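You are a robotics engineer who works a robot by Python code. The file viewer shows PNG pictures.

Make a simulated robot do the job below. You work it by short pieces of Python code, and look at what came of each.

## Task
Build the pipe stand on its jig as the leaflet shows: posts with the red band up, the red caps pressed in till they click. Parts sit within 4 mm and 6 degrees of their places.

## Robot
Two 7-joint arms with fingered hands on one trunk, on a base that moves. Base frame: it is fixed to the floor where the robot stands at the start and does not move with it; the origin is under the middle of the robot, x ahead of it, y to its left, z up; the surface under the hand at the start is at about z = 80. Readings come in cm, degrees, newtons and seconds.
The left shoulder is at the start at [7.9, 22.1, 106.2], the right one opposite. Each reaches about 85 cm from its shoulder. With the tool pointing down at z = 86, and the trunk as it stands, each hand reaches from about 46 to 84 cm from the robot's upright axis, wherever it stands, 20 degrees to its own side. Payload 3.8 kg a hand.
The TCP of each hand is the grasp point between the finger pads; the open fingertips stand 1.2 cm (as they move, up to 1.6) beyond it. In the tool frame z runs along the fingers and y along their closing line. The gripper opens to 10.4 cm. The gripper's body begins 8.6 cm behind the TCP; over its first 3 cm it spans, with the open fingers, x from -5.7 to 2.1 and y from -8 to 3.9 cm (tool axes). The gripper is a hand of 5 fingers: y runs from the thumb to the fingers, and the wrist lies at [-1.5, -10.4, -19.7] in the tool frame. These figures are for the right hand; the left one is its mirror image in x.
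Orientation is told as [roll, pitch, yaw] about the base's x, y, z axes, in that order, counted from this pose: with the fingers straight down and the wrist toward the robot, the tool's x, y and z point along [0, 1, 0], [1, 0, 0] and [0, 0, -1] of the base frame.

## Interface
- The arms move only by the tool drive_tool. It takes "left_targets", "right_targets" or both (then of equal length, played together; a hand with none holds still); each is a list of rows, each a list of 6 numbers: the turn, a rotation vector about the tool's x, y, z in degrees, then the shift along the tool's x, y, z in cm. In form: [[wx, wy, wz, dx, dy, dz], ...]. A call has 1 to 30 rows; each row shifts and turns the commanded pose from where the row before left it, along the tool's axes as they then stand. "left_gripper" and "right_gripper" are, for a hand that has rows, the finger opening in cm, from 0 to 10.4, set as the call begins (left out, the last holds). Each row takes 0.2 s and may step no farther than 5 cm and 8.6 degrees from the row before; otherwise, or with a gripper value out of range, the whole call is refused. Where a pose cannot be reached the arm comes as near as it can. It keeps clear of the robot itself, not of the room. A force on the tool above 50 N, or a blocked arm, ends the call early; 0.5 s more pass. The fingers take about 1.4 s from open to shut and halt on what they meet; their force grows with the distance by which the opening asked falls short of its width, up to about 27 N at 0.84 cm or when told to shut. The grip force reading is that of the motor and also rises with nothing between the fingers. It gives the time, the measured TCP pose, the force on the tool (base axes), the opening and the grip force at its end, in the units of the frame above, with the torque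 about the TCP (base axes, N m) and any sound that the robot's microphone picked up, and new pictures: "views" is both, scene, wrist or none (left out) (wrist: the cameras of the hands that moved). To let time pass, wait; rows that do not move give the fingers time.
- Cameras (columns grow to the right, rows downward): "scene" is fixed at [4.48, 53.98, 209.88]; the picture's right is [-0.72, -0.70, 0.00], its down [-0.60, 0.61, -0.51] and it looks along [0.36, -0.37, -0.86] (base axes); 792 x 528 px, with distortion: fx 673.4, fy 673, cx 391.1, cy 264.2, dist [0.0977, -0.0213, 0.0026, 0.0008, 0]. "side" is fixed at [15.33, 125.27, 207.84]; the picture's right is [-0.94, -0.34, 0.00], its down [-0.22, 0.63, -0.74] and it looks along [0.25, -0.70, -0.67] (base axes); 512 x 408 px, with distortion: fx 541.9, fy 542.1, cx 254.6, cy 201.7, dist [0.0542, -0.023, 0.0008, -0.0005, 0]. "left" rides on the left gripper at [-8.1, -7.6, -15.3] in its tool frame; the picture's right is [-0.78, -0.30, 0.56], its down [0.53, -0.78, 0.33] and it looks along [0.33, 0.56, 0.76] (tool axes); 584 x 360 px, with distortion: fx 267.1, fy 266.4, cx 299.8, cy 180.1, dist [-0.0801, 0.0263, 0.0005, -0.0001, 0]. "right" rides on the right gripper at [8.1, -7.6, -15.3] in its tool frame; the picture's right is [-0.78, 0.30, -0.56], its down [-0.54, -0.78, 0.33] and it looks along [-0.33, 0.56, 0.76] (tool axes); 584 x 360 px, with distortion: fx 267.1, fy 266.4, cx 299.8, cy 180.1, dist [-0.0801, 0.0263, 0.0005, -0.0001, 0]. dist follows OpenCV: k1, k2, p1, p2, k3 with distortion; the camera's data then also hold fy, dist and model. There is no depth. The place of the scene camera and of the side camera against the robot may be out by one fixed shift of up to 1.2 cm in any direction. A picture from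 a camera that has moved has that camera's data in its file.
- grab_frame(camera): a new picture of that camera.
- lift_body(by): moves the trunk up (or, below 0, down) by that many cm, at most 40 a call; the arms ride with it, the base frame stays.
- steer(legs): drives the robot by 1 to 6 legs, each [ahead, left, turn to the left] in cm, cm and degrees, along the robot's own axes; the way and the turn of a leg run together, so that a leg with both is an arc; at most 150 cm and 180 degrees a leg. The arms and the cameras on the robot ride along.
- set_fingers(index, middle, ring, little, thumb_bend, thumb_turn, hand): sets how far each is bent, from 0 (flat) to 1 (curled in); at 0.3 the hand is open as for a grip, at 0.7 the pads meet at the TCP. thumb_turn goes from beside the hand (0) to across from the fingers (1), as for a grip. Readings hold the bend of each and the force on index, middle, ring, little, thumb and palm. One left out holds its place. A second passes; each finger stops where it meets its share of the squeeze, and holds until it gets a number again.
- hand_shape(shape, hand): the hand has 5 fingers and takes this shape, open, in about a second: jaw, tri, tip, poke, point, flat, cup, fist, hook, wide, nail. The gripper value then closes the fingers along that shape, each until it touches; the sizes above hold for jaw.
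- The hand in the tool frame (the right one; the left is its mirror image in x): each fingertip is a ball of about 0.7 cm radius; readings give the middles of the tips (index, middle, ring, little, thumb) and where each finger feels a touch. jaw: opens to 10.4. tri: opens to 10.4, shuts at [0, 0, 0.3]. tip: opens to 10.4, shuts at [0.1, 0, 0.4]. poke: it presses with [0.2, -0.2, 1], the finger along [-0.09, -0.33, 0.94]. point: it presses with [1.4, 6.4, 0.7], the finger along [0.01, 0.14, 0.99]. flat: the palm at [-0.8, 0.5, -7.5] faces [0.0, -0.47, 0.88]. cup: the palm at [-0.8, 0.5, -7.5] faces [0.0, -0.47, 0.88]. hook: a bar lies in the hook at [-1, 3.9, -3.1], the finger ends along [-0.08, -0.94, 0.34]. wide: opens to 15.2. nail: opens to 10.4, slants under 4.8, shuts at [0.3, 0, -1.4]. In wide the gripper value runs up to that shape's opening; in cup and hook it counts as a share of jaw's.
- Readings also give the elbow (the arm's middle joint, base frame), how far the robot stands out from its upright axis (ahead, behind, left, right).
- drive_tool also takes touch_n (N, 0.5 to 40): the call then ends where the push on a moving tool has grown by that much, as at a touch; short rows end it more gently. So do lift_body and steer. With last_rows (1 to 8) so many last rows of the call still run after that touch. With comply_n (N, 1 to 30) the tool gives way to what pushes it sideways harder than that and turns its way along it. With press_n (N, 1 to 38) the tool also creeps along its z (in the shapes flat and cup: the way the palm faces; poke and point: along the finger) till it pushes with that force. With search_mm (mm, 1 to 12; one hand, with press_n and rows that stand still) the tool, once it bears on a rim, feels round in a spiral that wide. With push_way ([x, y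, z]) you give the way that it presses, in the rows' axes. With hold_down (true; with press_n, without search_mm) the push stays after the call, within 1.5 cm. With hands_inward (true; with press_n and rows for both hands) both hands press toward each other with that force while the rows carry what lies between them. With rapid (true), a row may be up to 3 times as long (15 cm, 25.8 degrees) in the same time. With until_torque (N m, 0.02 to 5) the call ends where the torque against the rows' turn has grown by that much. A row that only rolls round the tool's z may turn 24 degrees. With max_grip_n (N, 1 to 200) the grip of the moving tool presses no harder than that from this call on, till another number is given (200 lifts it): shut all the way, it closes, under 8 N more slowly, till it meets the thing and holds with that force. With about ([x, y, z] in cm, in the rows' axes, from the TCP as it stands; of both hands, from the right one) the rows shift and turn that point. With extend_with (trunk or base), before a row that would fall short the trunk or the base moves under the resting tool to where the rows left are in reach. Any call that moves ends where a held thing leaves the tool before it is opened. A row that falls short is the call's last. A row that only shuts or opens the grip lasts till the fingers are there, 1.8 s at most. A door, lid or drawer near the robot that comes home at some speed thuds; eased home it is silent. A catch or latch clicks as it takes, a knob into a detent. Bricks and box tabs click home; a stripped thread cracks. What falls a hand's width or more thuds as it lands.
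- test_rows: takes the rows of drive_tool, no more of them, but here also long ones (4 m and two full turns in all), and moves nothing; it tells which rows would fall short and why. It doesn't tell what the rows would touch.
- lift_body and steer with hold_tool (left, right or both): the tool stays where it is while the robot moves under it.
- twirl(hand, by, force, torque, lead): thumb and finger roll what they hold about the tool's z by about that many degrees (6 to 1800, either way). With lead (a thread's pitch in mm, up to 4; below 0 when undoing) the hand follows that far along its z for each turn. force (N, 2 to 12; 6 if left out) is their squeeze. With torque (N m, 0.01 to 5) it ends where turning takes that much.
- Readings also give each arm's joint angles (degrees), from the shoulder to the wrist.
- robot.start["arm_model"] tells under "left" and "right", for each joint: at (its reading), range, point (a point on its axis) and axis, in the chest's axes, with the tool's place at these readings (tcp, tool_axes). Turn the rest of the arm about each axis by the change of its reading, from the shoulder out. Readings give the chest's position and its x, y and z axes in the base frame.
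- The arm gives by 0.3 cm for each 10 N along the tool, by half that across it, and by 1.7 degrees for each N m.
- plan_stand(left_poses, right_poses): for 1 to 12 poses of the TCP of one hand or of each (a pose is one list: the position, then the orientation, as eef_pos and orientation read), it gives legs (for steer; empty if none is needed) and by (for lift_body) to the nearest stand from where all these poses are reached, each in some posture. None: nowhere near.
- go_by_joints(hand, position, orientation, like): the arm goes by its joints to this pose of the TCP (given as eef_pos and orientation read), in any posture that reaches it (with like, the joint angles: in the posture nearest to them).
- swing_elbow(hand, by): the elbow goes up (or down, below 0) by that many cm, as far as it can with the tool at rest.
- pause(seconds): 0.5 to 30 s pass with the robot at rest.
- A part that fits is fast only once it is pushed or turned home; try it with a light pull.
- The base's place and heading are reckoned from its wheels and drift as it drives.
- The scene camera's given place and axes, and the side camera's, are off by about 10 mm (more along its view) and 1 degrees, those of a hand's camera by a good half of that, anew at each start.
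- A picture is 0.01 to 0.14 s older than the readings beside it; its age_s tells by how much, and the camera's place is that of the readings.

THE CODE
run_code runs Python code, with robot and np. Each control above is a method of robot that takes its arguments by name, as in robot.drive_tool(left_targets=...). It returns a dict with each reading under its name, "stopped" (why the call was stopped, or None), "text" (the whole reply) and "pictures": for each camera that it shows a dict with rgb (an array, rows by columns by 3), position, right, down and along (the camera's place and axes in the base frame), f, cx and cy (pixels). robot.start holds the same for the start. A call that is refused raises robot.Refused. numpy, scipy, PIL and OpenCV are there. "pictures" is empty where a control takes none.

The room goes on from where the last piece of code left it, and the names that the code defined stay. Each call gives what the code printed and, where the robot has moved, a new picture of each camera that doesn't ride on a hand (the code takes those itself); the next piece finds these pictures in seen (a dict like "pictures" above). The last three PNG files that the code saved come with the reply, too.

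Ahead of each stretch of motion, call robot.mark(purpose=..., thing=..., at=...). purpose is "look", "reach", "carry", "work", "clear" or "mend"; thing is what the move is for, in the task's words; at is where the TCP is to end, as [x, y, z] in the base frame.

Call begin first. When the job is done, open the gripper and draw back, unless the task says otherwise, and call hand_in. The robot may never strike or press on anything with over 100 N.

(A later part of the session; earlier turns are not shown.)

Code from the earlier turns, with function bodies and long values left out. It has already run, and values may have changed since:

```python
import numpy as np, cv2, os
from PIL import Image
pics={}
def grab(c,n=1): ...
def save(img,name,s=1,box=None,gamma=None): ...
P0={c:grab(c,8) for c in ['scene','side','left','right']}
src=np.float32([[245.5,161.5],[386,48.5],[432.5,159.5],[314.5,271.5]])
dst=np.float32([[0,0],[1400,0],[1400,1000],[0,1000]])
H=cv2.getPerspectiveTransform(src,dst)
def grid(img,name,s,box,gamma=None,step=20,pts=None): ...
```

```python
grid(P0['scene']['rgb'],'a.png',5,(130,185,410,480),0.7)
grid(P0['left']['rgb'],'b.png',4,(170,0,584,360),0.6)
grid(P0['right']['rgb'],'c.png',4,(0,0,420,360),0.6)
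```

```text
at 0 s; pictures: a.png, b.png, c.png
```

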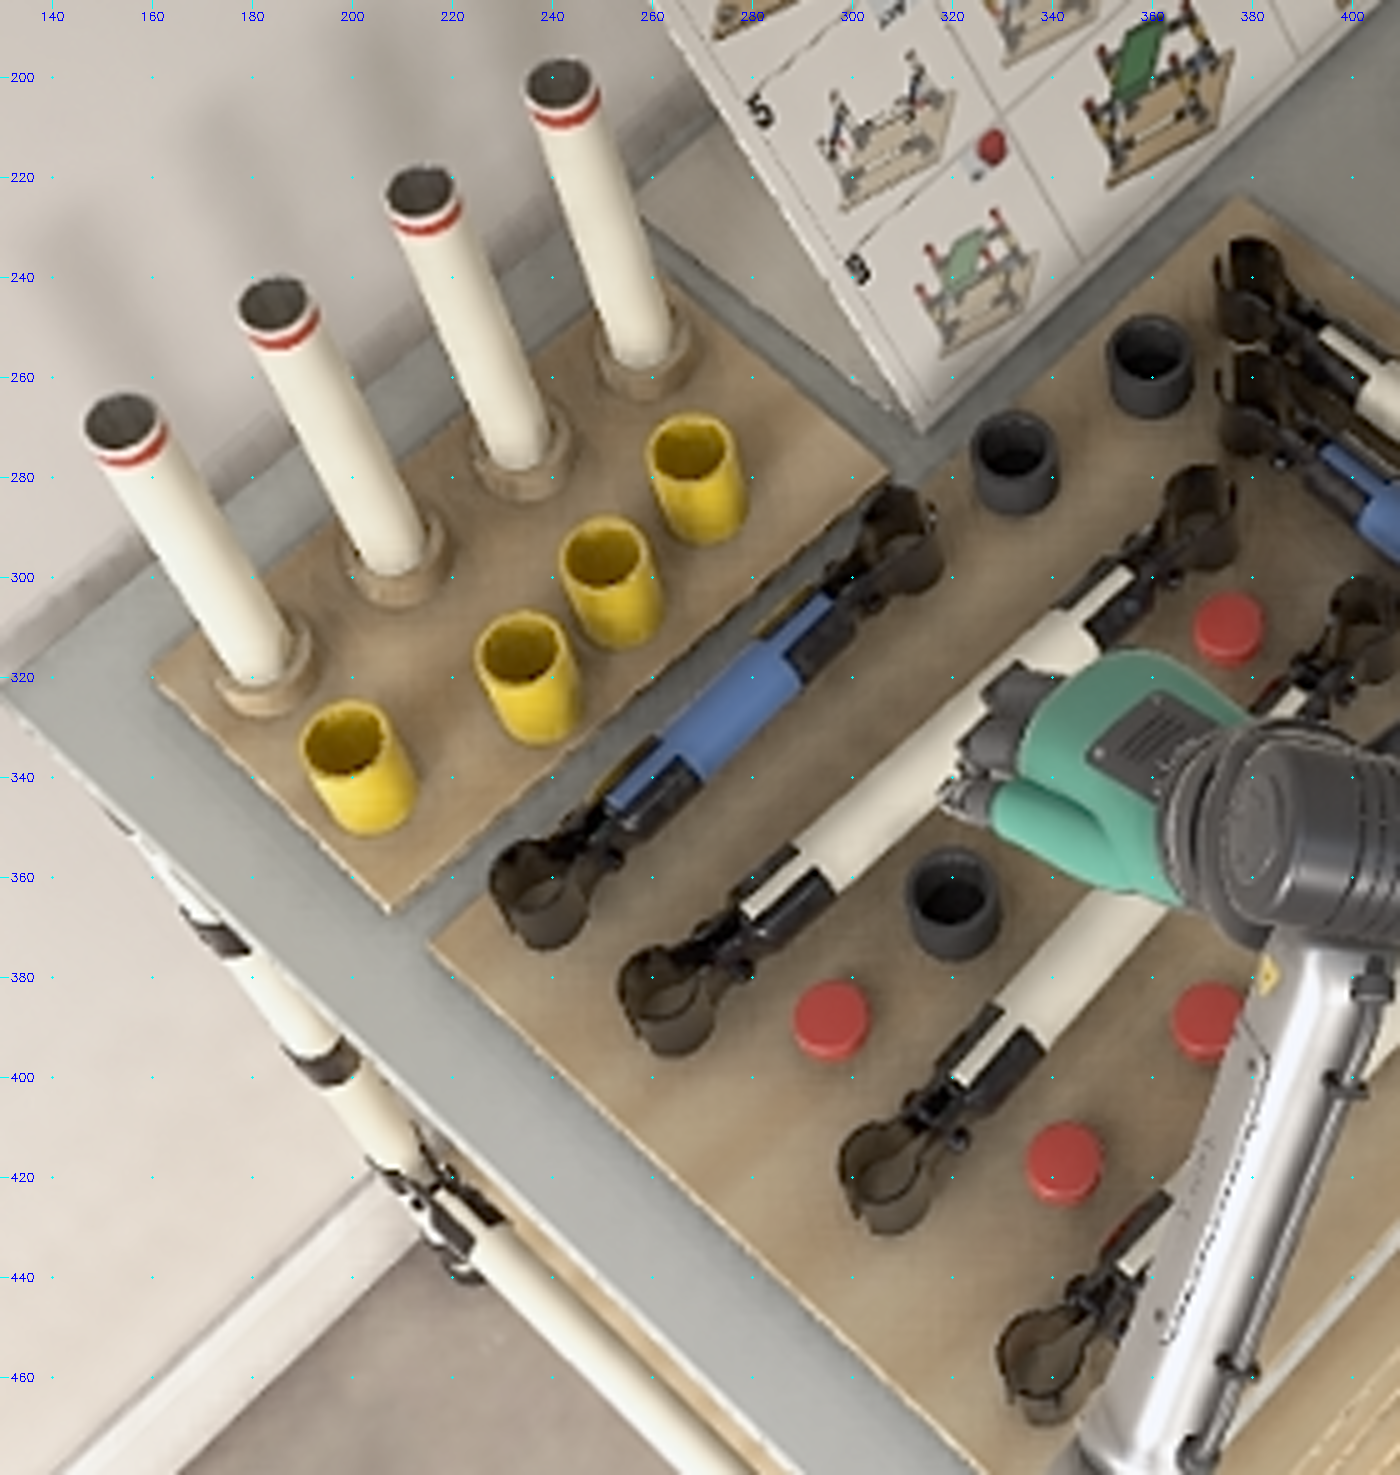

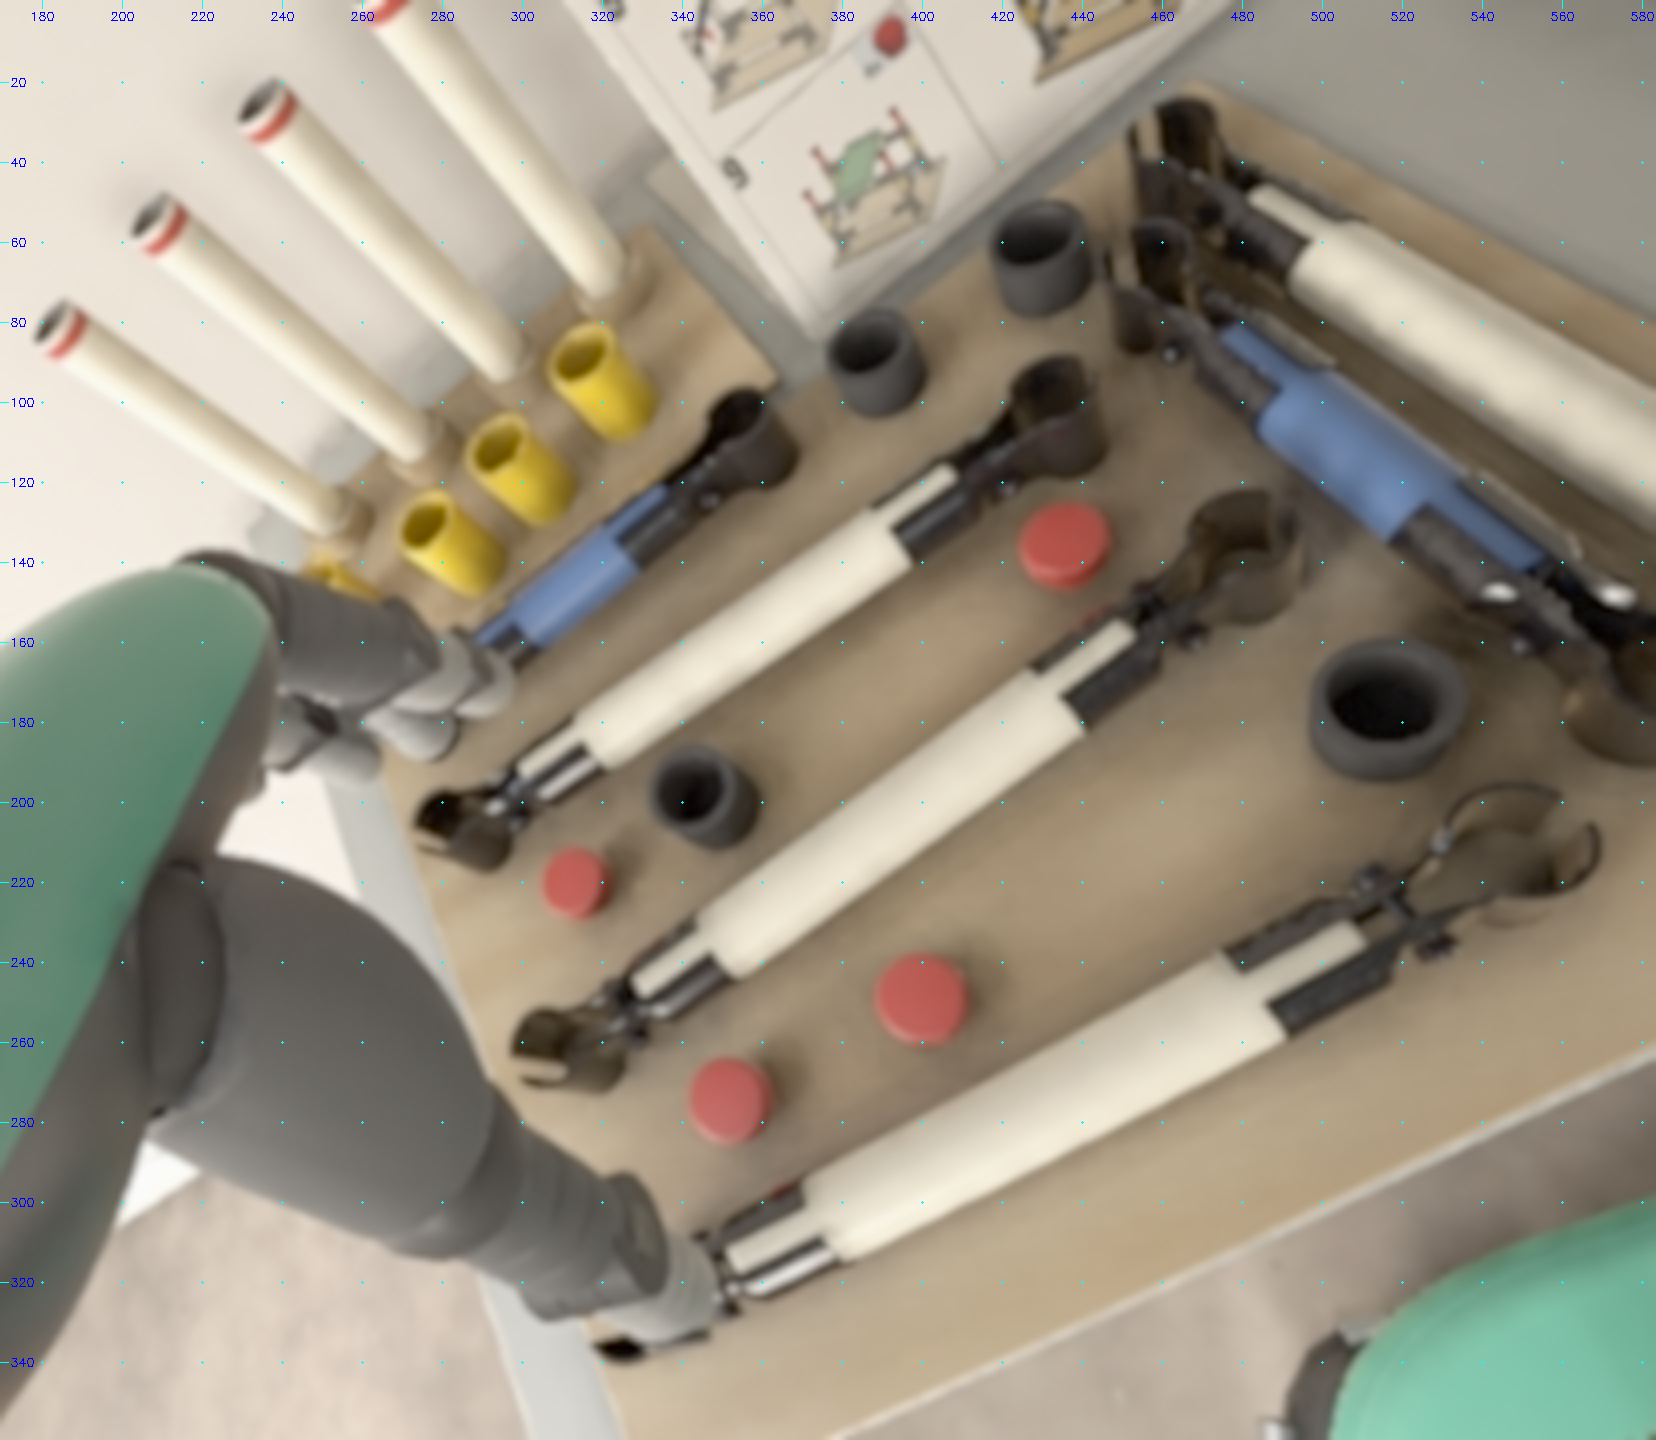

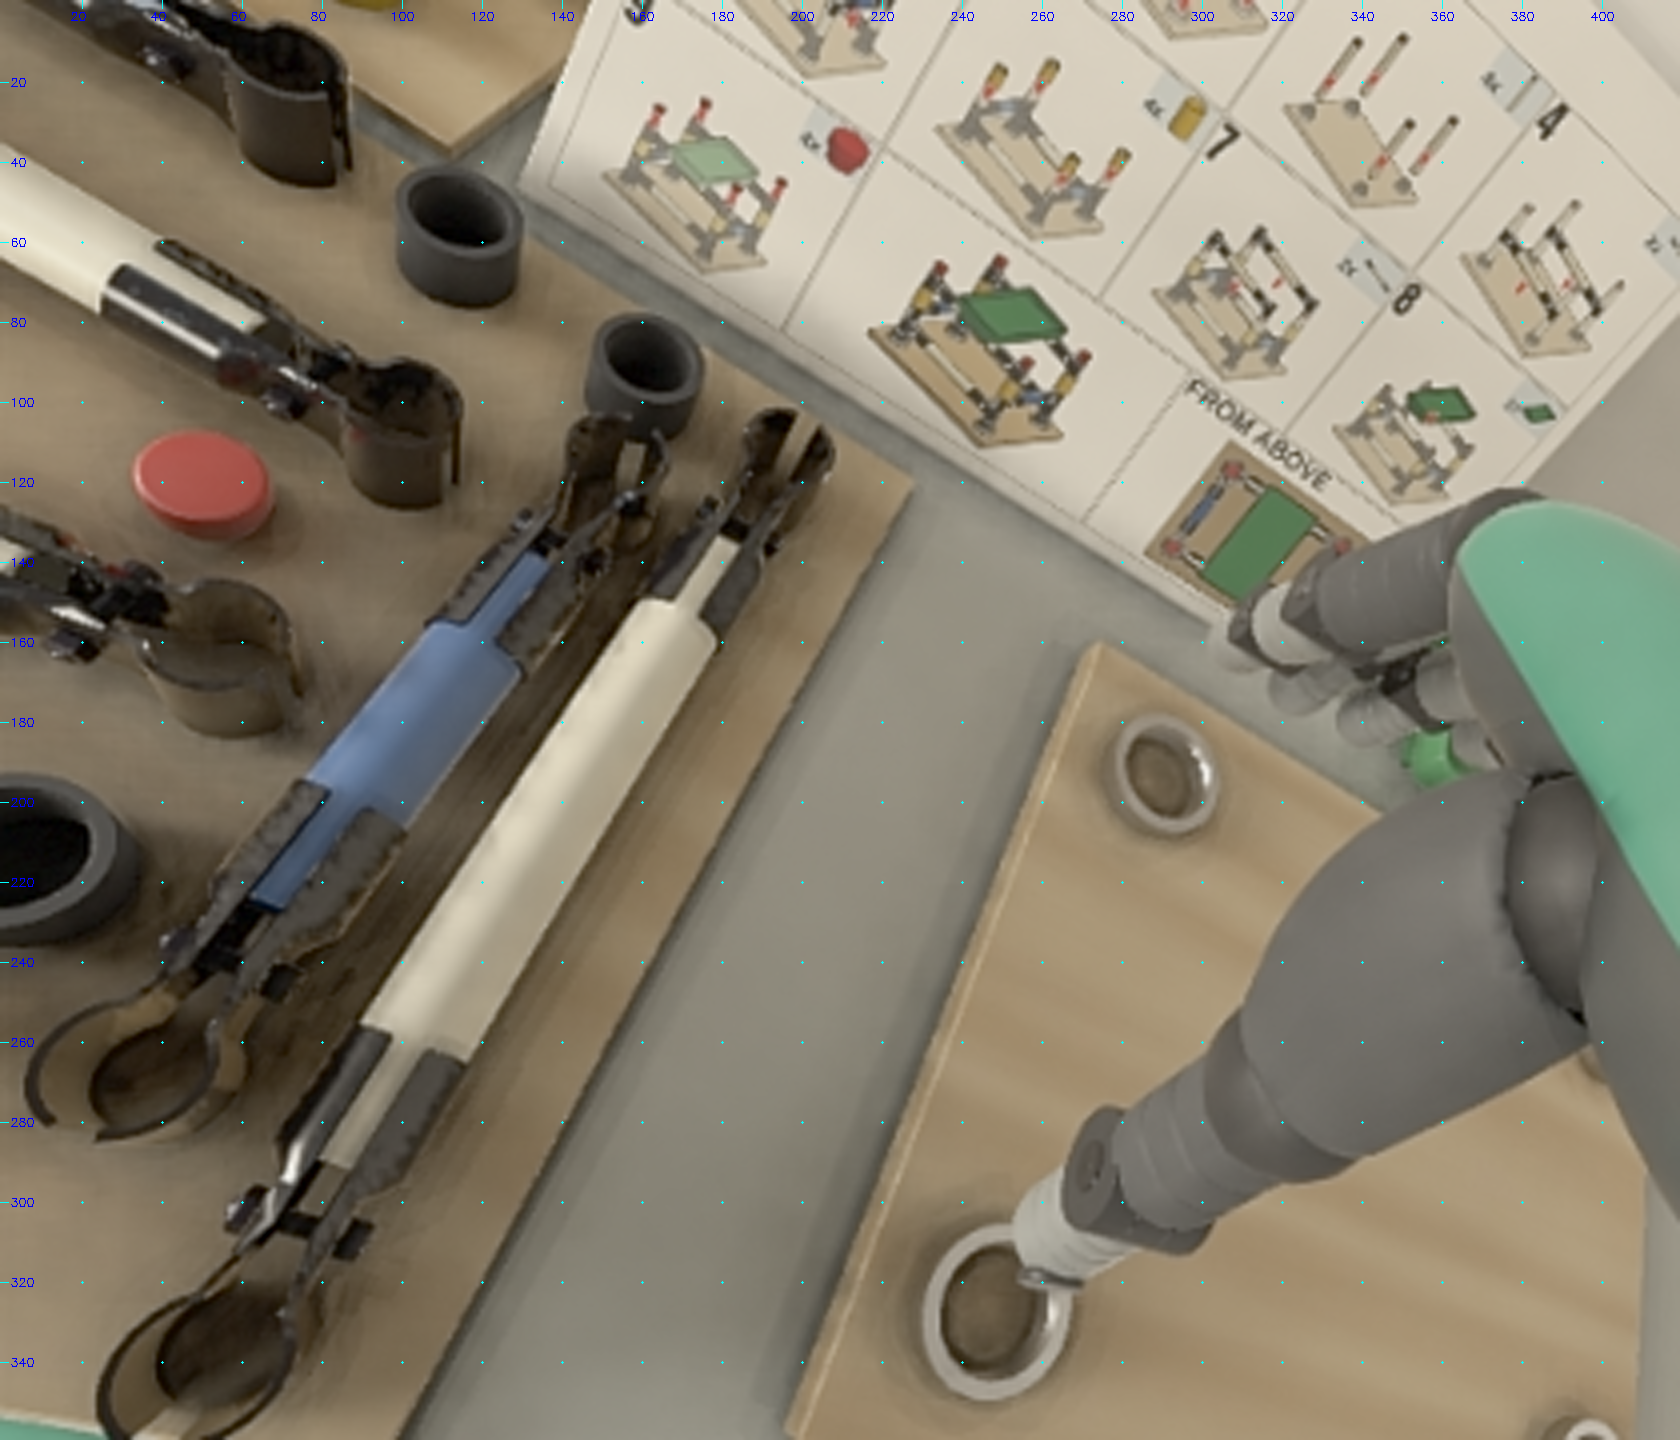

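```python
from scipy.spatial.transform import Rotation as Rot
from scipy.optimize import least_squares
np.set_printoptions(precision=2,suppress=True,linewidth=160)
R0=np.array([[0,1,0],[1,0,0],[0,0,-1]],float).T  # columns tool x,y,z
def ori2R(o): return Rot.from_euler('xyz',o,degrees=True).as_matrix()@R0
def R2ori(R): return Rot.from_matrix(R@R0.T).as_euler('xyz',degrees=True)
CAL={c:np.zeros(6) for c in ['scene','side','left','right']}
def camRt(p,c,cal=None):
    cal=CAL[c] if cal is None else cal
    R=np.array([p['right'],p['down'],p['along']]).T
    U,_,Vt=np.linalg.svd(R); R=U@Vt
    t=np.array(p['position'])+R@cal[3:]
    R=R@Rot.from_rotvec(np.radians(cal[:3])).as_matrix()
    return R,t
def projRt(p,R,t,X):
    X=np.asarray(X,float); q=(X-t)@R
    x=q[...,0]/q[...,2]; y=q[...,1]/q[...,2]
    k1,k2,p1,p2,k3=p['dist']; r2=x*x+y*y
    d=1+k1*r2+k2*r2*r2+k3*r2**3
    xd=x*d+2*p1*x*y+p2*(r2+2*x*x); yd=y*d+p1*(r2+2*y*y)+2*p2*x*y
    return np.stack([p['f']*xd+p['cx'],p['fy']*yd+p['cy']],-1)
def proj(p,X,cal=None):
    R,t=camRt(p,p['cam'],cal); return projRt(p,R,t,X)
def ray(p,uv):
    R,t=camRt(p,p['cam'])
    K=np.array([[p['f'],0,p['cx']],[0,p['fy'],p['cy']],[0,0,1]])
    n=cv2.undistortPointsIter(np.array([[uv]],float),K,np.array(p['dist'],float),None,None,(3,50,1e-9))[0,0]
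    d=R@np.array([n[0],n[1],1]); return t,d/np.linalg.norm(d)
def onz(p,uv,z):
    t,d=ray(p,uv); return t+d*(z-t[2])/d[2]
def tri(obs):
    A=np.zeros((3,3));b=np.zeros(3)
    for p,uv in obs:
        t,d=ray(p,uv); M=np.eye(3)-np.outer(d,d); A+=M;b+=M@t
    return np.linalg.solve(A,b)
for c in P0: P0[c]['cam']=c
_grab=grab
def grab(c,n=1):
    p=_grab(c,n); p['cam']=c; return p
def Z(s,box): return lambda X,Y:np.array([(X+.5)/s-.5+box[0],(Y+.5)/s-.5+box[1]])
OBS=[] # (pic,name,uv,sigma)
def add(p,z,d,sig=0.5):
    for k,v in d.items(): OBS.append((p,k,z(*v),sig))
add(P0['scene'],Z(5,(130,185)),dict(P1=(124,422),P2=(276,304),P3=(421,192),P4=(560,84),Y1=(343,738),Y2=(520,648),Y3=(604,552),Y4=(691,447),F1=(1013,444),F2=(1149,348),F3=(951,886),C1=(830,1016),C2=(1064,1158),C3=(1209,1017),C4=(1229,624),bFR=(1243,196),bFL=(428,940),pNR=(891,469),pNL=(389,907),pFL=(150,672),dot=(992,148)))
add(P0['left'],Z(4,(170,0)),dict(P1=(57,323),P2=(156,215),P3=(263,101),Y2=(425,519),Y3=(496,442),Y4=(578,352),F1=(868,347),F2=(1037,237),F3=(690,789),F4=(1387,696),C1=(573,881),C2=(728,1099),C3=(921,996),C4=(1066,539),bFR=(1197,78),dot=(890,35),pNR=(779,380)),0.7)
add(P0['right'],Z(4,(0,0)),dict(F1=(458,208),F2=(647,357),C4=(200,476),bFR=(912,483),dot=(847,150),pNR=(450,148),SFL=(1164,772),SNL=(996,1312),jFL=(1098,643)),0.6)
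add(P0['scene'],Z(5,(400,40)),dict(SFL=(222,790),SNL=(589,1042),SFR=(607,424),jFL=(77,812),jFR=(578,343)))
add(P0['side'],Z(5,(90,170)),dict(P1=(181,346),P2=(240,258),P3=(295,177),P4=(346,98),Y1=(338,577),Y2=(425,489),Y3=(445,424),Y4=(466,353),F1=(660,296),F2=(711,220),F3=(774,526),F4=(1029,331),C1=(737,626),C2=(931,643),C3=(969,540),C4=(849,345),pNR=(578,348),pNL=(403,690),pFL=(147,625),bFL=(441,703),dot=(566,133)))
add(P0['side'],Z(6,(190,80)),dict(SFL=(439,555),SFR=(553,282),jFL=(341,602),jFR=(510,251)))
st=robot.start
def tipw(st,h,i): return np.array(st[h+'_eef_pos'])+ori2R(st[h+'_orientation'])@np.array(st[h+'_fingertips'][i])
KNOWN=[(P0['scene'],tipw(st,'right',4),Z(5,(400,40))(520,900),1.2),(P0['scene'],tipw(st,'right',0),Z(5,(400,40))(280,738),1.2),
 (P0['side'],tipw(st,'right',4),Z(6,(190,80))(769,430),1.),(P0['side'],tipw(st,'right',0),Z(6,(190,80))(556,392),1.),
 (P0['side'],tipw(st,'left',4),Z(5,(90,170))(1102,336),1.),
 (P0['right'],tipw(st,'right',4),Z(4,(0,0))(1055,1232),3),(P0['right'],tipw(st,'right',0),Z(4,(0,0))(1240,635),3),
 (P0['left'],tipw(st,'left',4),Z(4,(170,0))(680,1290),3),(P0['left'],tipw(st,'left',0),Z(4,(170,0))(482,680),3)]
cams=['scene','side','left','right']
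PT={}
SAMEZ=[['P1','P2','P3','P4'],['Y1','Y2','Y3','Y4'],['F1','F2','F3','F4'],['C1','C2','C3','C4'],['SFL','SNL','SFR'],['jFL','jFR'],['bFR','bFL'],['pNR','pNL','pFL']]
def BA(verbose=True):
    names=sorted({o[1] for o in OBS})
    X0=[PT[n] if n in PT else tri([(o[0],o[2]) for o in OBS if o[1]==n]) for n in names]
    x0=np.r_[np.concatenate([CAL[c] for c in cams]),np.ravel(X0)]
    def res(x):
        cal={c:x[6*i:6*i+6] for i,c in enumerate(cams)}; X=dict(zip(names,x[24:].reshape(-1,3)))
        r=[];cache={}
        def rt(p):
            if id(p) not in cache: cache[id(p)]=camRt(p,p['cam'],cal[p['cam']])
            return cache[id(p)]
        for p,n,uv,s in OBS: r.append((projRt(p,*rt(p),X[n])-uv)/s)
        for p,Xk,uv,s in KNOWN: r.append((projRt(p,*rt(p),Xk)-uv)/s)
        for c in cams:
            r.append(cal[c]/(np.array([.8,.8,.8,1,1,1.5]) if c in('scene','side') else np.array([.45,.45,.45,.4,.4,.5])))
        for g in SAMEZ:
            z=np.array([X[n][2] for n in g if n in X]); r.append((z-z.mean())/0.03)
        return np.concatenate(r)
    s=least_squares(res,x0,loss='soft_l1',f_scale=2)
    for i,c in enumerate(cams): CAL[c]=s.x[6*i:6*i+6]
    PT.update(dict(zip(names,s.x[24:].reshape(-1,3))))
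    cov=np.linalg.inv(s.jac.T@s.jac); sd=np.sqrt(np.diag(cov))
    if verbose:
        for i,c in enumerate(cams): print(c,CAL[c],sd[6*i:6*i+6])
        for i,n in enumerate(names): print(n,PT[n],sd[24+3*i:27+3*i],[ (o[0]['cam'][:2],np.round(proj(o[0],PT[n])-o[2],1).tolist()) for o in OBS if o[1]==n])
        for p,Xk,uv,s_ in KNOWN: print(p['cam'],proj(p,Xk)-uv)
BA()
```

```text
scene [-0.15 -0.81 -0.64 -0.11 -0.22 -0.4 ] [0.25 0.24 0.21 0.57 0.6  0.62]
side [-0.51  0.3  -0.14 -0.02 -0.14  0.87] [0.19 0.21 0.25 0.63 0.54 0.93]
left [ 0.27  0.2   0.08 -0.49 -0.29 -0.18] [0.32 0.26 0.18 0.17 0.19 0.18]
right [ 0.09 -0.02 -0.03  0.34  0.57 -0.38] [0.3  0.3  0.23 0.17 0.2  0.22]
C1 [51.99 34.84 82.79] [0.21 0.2  0.31] [('sc', [-0.0, -0.1]), ('le', [-0.1, 0.1]), ('si', [0.0, -0.0])]
C2 [41.21 32.18 82.79] [0.18 0.19 0.31] [('sc', [-0.0, 0.0]), ('le', [-0.0, 0.1]), ('si', [-0.1, -0.2])]
C3 [41.36 24.3  82.79] [0.16 0.16 0.31] [('sc', [-0.1, -0.0]), ('le', [0.1, 0.1]), ('si', [0.0, -0.1])]
C4 [53.24 11.68 82.8 ] [0.18 0.15 0.31] [('sc', [0.0, 0.0]), ('le', [-0.4, 0.3]), ('ri', [0.1, 0.2]), ('si', [-0.0, -0.2])]
F1 [65.62 12.72 83.91] [0.24 0.16 0.32] [('sc', [-0.1, 0.5]), ('le', [-0.2, -0.7]), ('ri', [0.1, 0.1]), ('si', [0.2, -0.1])]
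F2 [65.    5.14 83.91] [0.23 0.16 0.32] [('sc', [0.1, 0.4]), ('le', [-0.2, -0.3]), ('ri', [0.3, -0.3]), ('si', [0.4, 0.2])]
F3 [52.23 28.12 83.91] [0.2  0.18 0.32] [('sc', [-0.0, 0.3]), ('le', [0.3, -0.4]), ('si', [-0.0, 0.1])]
F4 [42.51  7.79 83.91] [0.14 0.18 0.32] [('le', [-0.0, -0.2]), ('si', [0.2, 0.1])]
P1 [ 81.08  41.01 101.67] [0.34 0.25 0.29] [('sc', [-0.0, -0.1]), ('le', [-0.1, -0.1]), ('si', [0.1, 0.2])]
P2 [ 81.41  33.99 101.67] [0.33 0.22 0.29] [('sc', [0.1, -0.2]), ('le', [-0.2, 0.1]), ('si', [0.0, 0.2])]
P3 [ 81.68  27.03 101.67] [0.33 0.2  0.29] [('sc', [0.0, -0.1]), ('le', [-0.0, 0.1]), ('si', [0.0, 0.0])]
P4 [ 82.    20.01 101.67] [0.33 0.2  0.29] [('sc', [0.0, -0.2]), ('si', [0.1, 0.4])]
SFL [ 62.89 -19.79  82.98] [0.28 0.3  0.43] [('ri', [0.2, 0.3]), ('sc', [-0.3, 0.1]), ('si', [-0.1, 0.1])]
SFR [ 64.76 -49.68  82.98] [0.33 0.5  0.44] [('sc', [-0.3, -0.2]), ('si', [0.6, 0.0])]
SNL [ 41.95 -21.19  82.98] [0.16 0.28 0.44] [('ri', [0.0, 0.1]), ('sc', [-0.2, -0.0])]
Y1 [73.58 41.48 85.99] [0.32 0.25 0.34] [('sc', [0.0, 0.0]), ('si', [-0.1, -0.1])]
Y2 [71.8  33.98 85.99] [0.3  0.22 0.34] [('sc', [0.1, -0.2]), ('le', [-0.2, 0.3]), ('si', [-0.1, 0.0])]
Y3 [72.9  28.84 85.99] [0.3  0.2  0.34] [('sc', [-0.2, -0.0]), ('le', [0.2, 0.3]), ('si', [0.1, -0.3])]
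Y4 [74.26 23.11 86.  ] [0.3  0.19 0.34] [('sc', [-0.3, 0.1]), ('le', [0.5, 0.3]), ('si', [-0.0, -0.3])]
bFL [66.63 43.93 80.78] [0.32 0.26 0.39] [('sc', [0.1, 0.5]), ('si', [-0.4, -0.6])]
bFR [69.56 -4.86 80.78] [0.29 0.2  0.39] [('sc', [-0.2, -0.1]), ('le', [0.4, 0.2]), ('ri', [0.0, -0.1])]
dot [75.69  4.35 87.84] [0.3  0.18 0.33] [('sc', [0.1, -0.2]), ('le', [0.3, 0.4]), ('ri', [-0.2, -0.1]), ('si', [-0.2, -0.2])]
jFL [ 67.41 -15.    81.75] [0.31 0.27 0.45] [('ri', [-0.5, -0.2]), ('sc', [0.3, -0.5]), ('si', [0.0, 0.2])]
jFR [ 69.68 -53.83  81.75] [0.37 0.54 0.45] [('sc', [0.3, 0.3]), ('si', [-0.8, -0.1])]
pFL [84.76 44.79 80.77] [0.41 0.29 0.37] [('sc', [-0.0, -0.1]), ('si', [0.1, 0.2])]
pNL [68.94 44.09 80.77] [0.32 0.27 0.37] [('sc', [0.4, 0.1]), ('si', [-0.5, 0.2])]
pNR [70.06 16.2  80.77] [0.28 0.17 0.37] [('sc', [0.2, -0.1]), ('le', [0.1, -0.8]), ('ri', [-0.2, -0.2]), ('si', [0.0, 0.4])]
scene [-0.54 -0.42]
scene [ 0.62 -0.32]
side [0.01 0.06]
side [0.03 0.14]
side [ 0.65 -0.74]
right [ 0.61 -0.3 ]
right [-0.35  2.61]
left [-2.84  0.05]
left [0.18 0.09]
at 0 s; pictures: none, as the robot has not moved
```

```python
def ortho(p,z,xr,yr,s=12,gamma=0.7,name=None,step=5,marks=None):
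    # image: up = +x, left = +y
    xs=np.arange(xr[1],xr[0],-1/s); ys=np.arange(yr[1],yr[0],-1/s)
    Xg,Yg=np.meshgrid(xs,ys,indexing='ij'); X=np.stack([Xg,Yg,np.full_like(Xg,z)],-1)
    uv=proj(p,X).astype(np.float32)
    R,t=camRt(p,p['cam']); q=(X-t)@R; bad=(q[...,2]<1)|(np.hypot(q[...,0],q[...,1])>1.8*q[...,2]); uv[bad]=-100
    im=cv2.remap(p['rgb'].astype(np.float32),uv[...,0],uv[...,1],cv2.INTER_CUBIC)
    im=np.ascontiguousarray((255*(np.clip(im,0,255)/255)**gamma).astype(np.uint8))
    if step:
      for x in np.arange(np.ceil(xr[0]/step)*step,xr[1],step):
        r=int(round((xr[1]-x)*s)); cv2.putText(im,'%g'%x,(0,r+4),0,0.4,(0,0,255),1)
        for y in np.arange(np.ceil(yr[0]/step)*step,yr[1],step):
            cv2.circle(im,(int(round((yr[1]-y)*s)),r),1,(0,255,255),-1)
      for y in np.arange(np.ceil(yr[0]/step)*step,yr[1],step):
        cv2.putText(im,'%g'%y,(int(round((yr[1]-y)*s))-8,12),0,0.4,(0,0,255),1)
    for m in (marks or []):
        cv2.circle(im,(int(round((yr[1]-m[1])*s*16)),int(round((xr[1]-m[0])*s*16))),int(m[2]*s*16),(255,0,255),1,cv2.LINE_AA,4)
    if name: Image.fromarray(im).save(name)
    return im
ortho(P0['scene'],84.8,(20,95),(-70,55),12,name='a.png')
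ortho(P0['left'],84.8,(25,80),(-10,50),20,0.55,name='b.png')
ortho(P0['right'],84.8,(28,72),(-12,22),30,0.55,name='c.png')
zs=Z(5,(90,170))
print('table near left',onz(P0['side'],zs(1064,935),80),'far left',onz(P0['side'],zs(38,680),80))
print('table far right',onz(P0['scene'],Z(5,(400,40))(298,45),80))
print('leaflet top right',tri([(P0['scene'],(386,48.5)),(P0['side'],Z(6,(190,80))(63,80)),(P0['right'],(443,51.5))]))
print('leaflet bottom left',tri([(P0['scene'],(314.5,271.5)),(P0['side'],zs(580,325))]))
print('leaflet bottom right',tri([(P0['scene'],(432.5,159.5)),(P0['side'],Z(6,(190,80))(313,470))]))
zj=Z(5,(400,40)); zc=Z(6,(190,80))
for a,b in [((388,100),(296,146)),((595,220),(480,172)),((272,505),(374,382))]:
    print('tray',tri([(P0['scene'],zj(*a)),(P0['side'],zc(*b))]))
```

```text
table near left [29.28 45.96 80.  ] far left [89.08 49.75 80.  ]
table far right [ 95.73 -61.32  80.  ]
leaflet top right [ 88.91 -26.79 106.27]
leaflet bottom left [70.8  13.85 80.34]
leaflet bottom right [ 73.84 -27.62  80.79]
tray [ 86.57 -57.89  84.09]
tray [ 73.21 -58.61  84.39]
tray [ 71.87 -33.    84.62]
at 0 s; pictures: a.png, b.png, c.png
```

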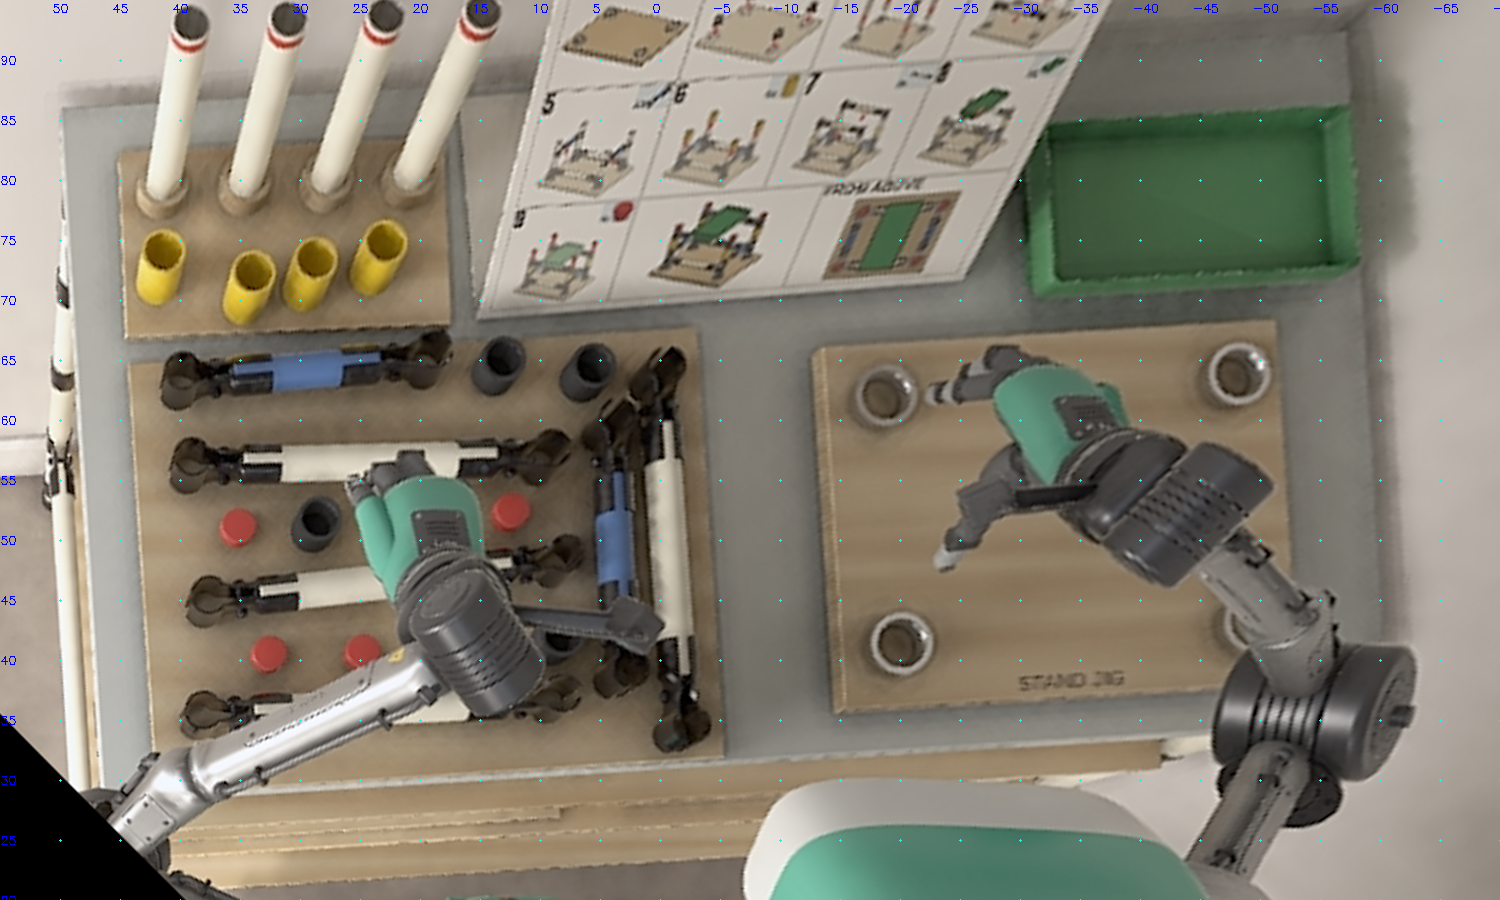

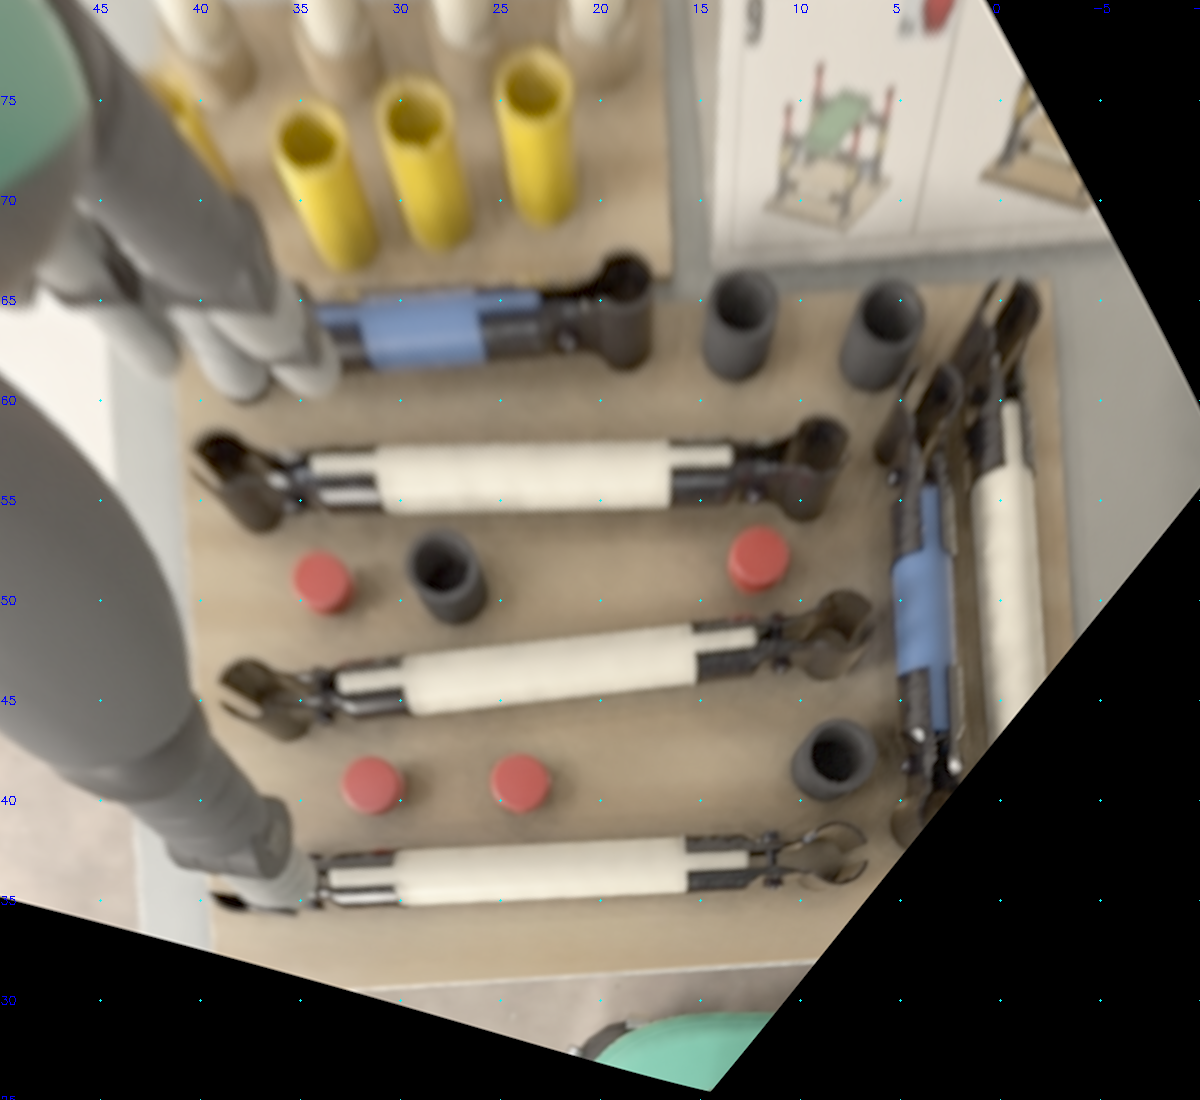

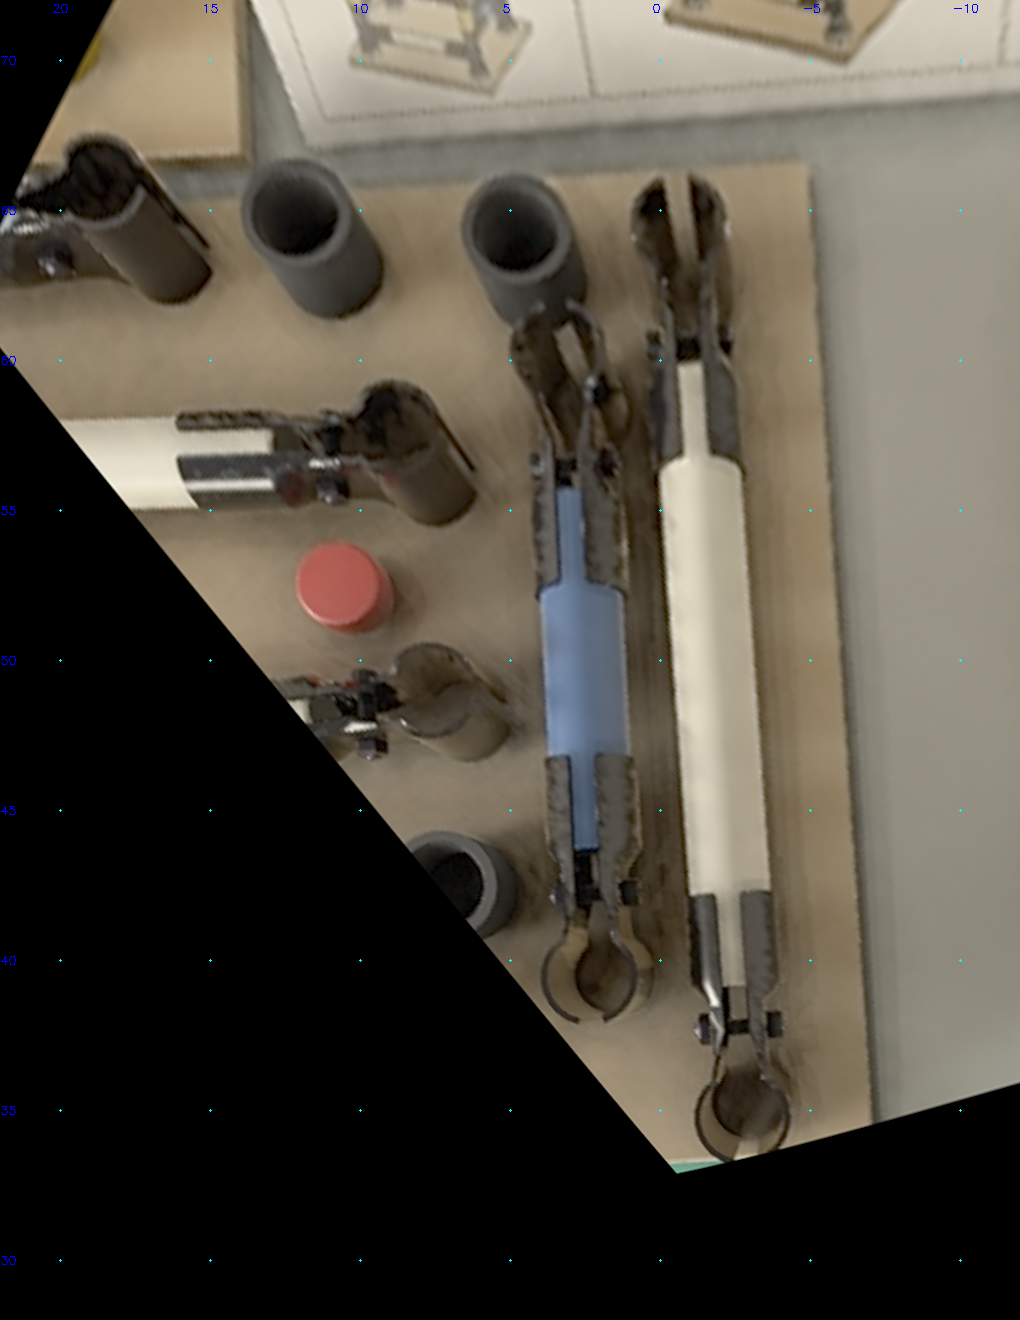

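```python
grid(P0['side']['rgb'],'a.png',4,(260,60,512,408),0.7)
grid(P0['scene']['rgb'],'b.png',3,(440,200,792,528),0.7)
AM=robot.start['arm_model']
def chestRt(st): return np.array(st['chest axes']).T, np.array(st['chest position'])
def rod(a,th):
    K=np.array([[0,-a[2],a[1]],[a[2],0,-a[0]],[-a[1],a[0],0]]); return np.eye(3)+np.sin(th)*K+(1-np.cos(th))*K@K
AMn={h:dict(at=np.array(AM[h]['at']),rg=np.array(AM[h]['range']),pt=np.array(AM[h]['point']),ax=np.array(AM[h]['axis'])/np.linalg.norm(AM[h]['axis'],axis=1)[:,None],tcp=np.array(AM[h]['tcp']),R=np.array(AM[h]['tool_axes']).T) for h in ('left','right')}
def fk(h,q,full=False):
    m=AMn[h]; R=np.eye(3); t=np.zeros(3); pts=[];axs=[]
    for i in range(7):
        pts.append(R@m['pt'][i]+t); axs.append(R@m['ax'][i])
        Ri=rod(m['ax'][i],np.radians(q[i]-m['at'][i])); t=t+R@(m['pt'][i]-Ri@m['pt'][i]); R=R@Ri
    if full: return R@m['tcp']+t,R@m['R'],np.array(pts),np.array(axs)
    return R@m['tcp']+t,R@m['R']
for h in ('left','right'):
    p,R,pts,axs=fk(h,np.zeros(7),True); print(h,p,'\n',R,'\n',pts,'\n',axs)
print(robot.plan_stand(right_poses=[[81,41,100,0,0,30],[64.8,-49.7,106,0,0,0],[43.8,-51,106,0,0,0]])['text'])
```

```text
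left [  0.45  20.6  -84.02] 
 [[-0.   0.8 -0.6]
 [ 1.   0.  -0. ]
 [-0.  -0.6 -0.8]] 
 [[  3.96  15.2    0.02]
 [  3.96  22.11   0.02]
 [  3.97  22.1   -8.74]
 [  6.93  22.11 -29.18]
 [  3.97  22.11 -39.68]
 [  3.98  22.11 -61.98]
 [  3.98  22.11 -67.48]] 
 [[ 0. -1.  0.]
 [ 1.  0.  0.]
 [-0. -0.  1.]
 [-0. -1. -0.]
 [-0.  0.  1.]
 [ 0. -1.  0.]
 [-0.  0.  1.]]
right [  0.44 -20.61 -84.02] 
 [[-0.   0.8 -0.6]
 [ 1.  -0.   0. ]
 [-0.  -0.6 -0.8]] 
 [[  3.96 -15.21   0.02]
 [  3.96 -22.11   0.02]
 [  3.96 -22.11  -8.75]
 [  6.92 -22.11 -29.18]
 [  3.96 -22.11 -39.68]
 [  3.97 -22.12 -61.98]
 [  3.96 -22.11 -67.48]] 
 [[ 0. -1.  0.]
 [-1.  0. -0.]
 [ 0. -0. -1.]
 [-0. -1.  0.]
 [ 0. -0. -1.]
 [ 0. -1.  0.]
 [ 0.  0. -1.]]
legs: None
by: None
at 0 s; pictures: scene, side, a.png, b.png
```

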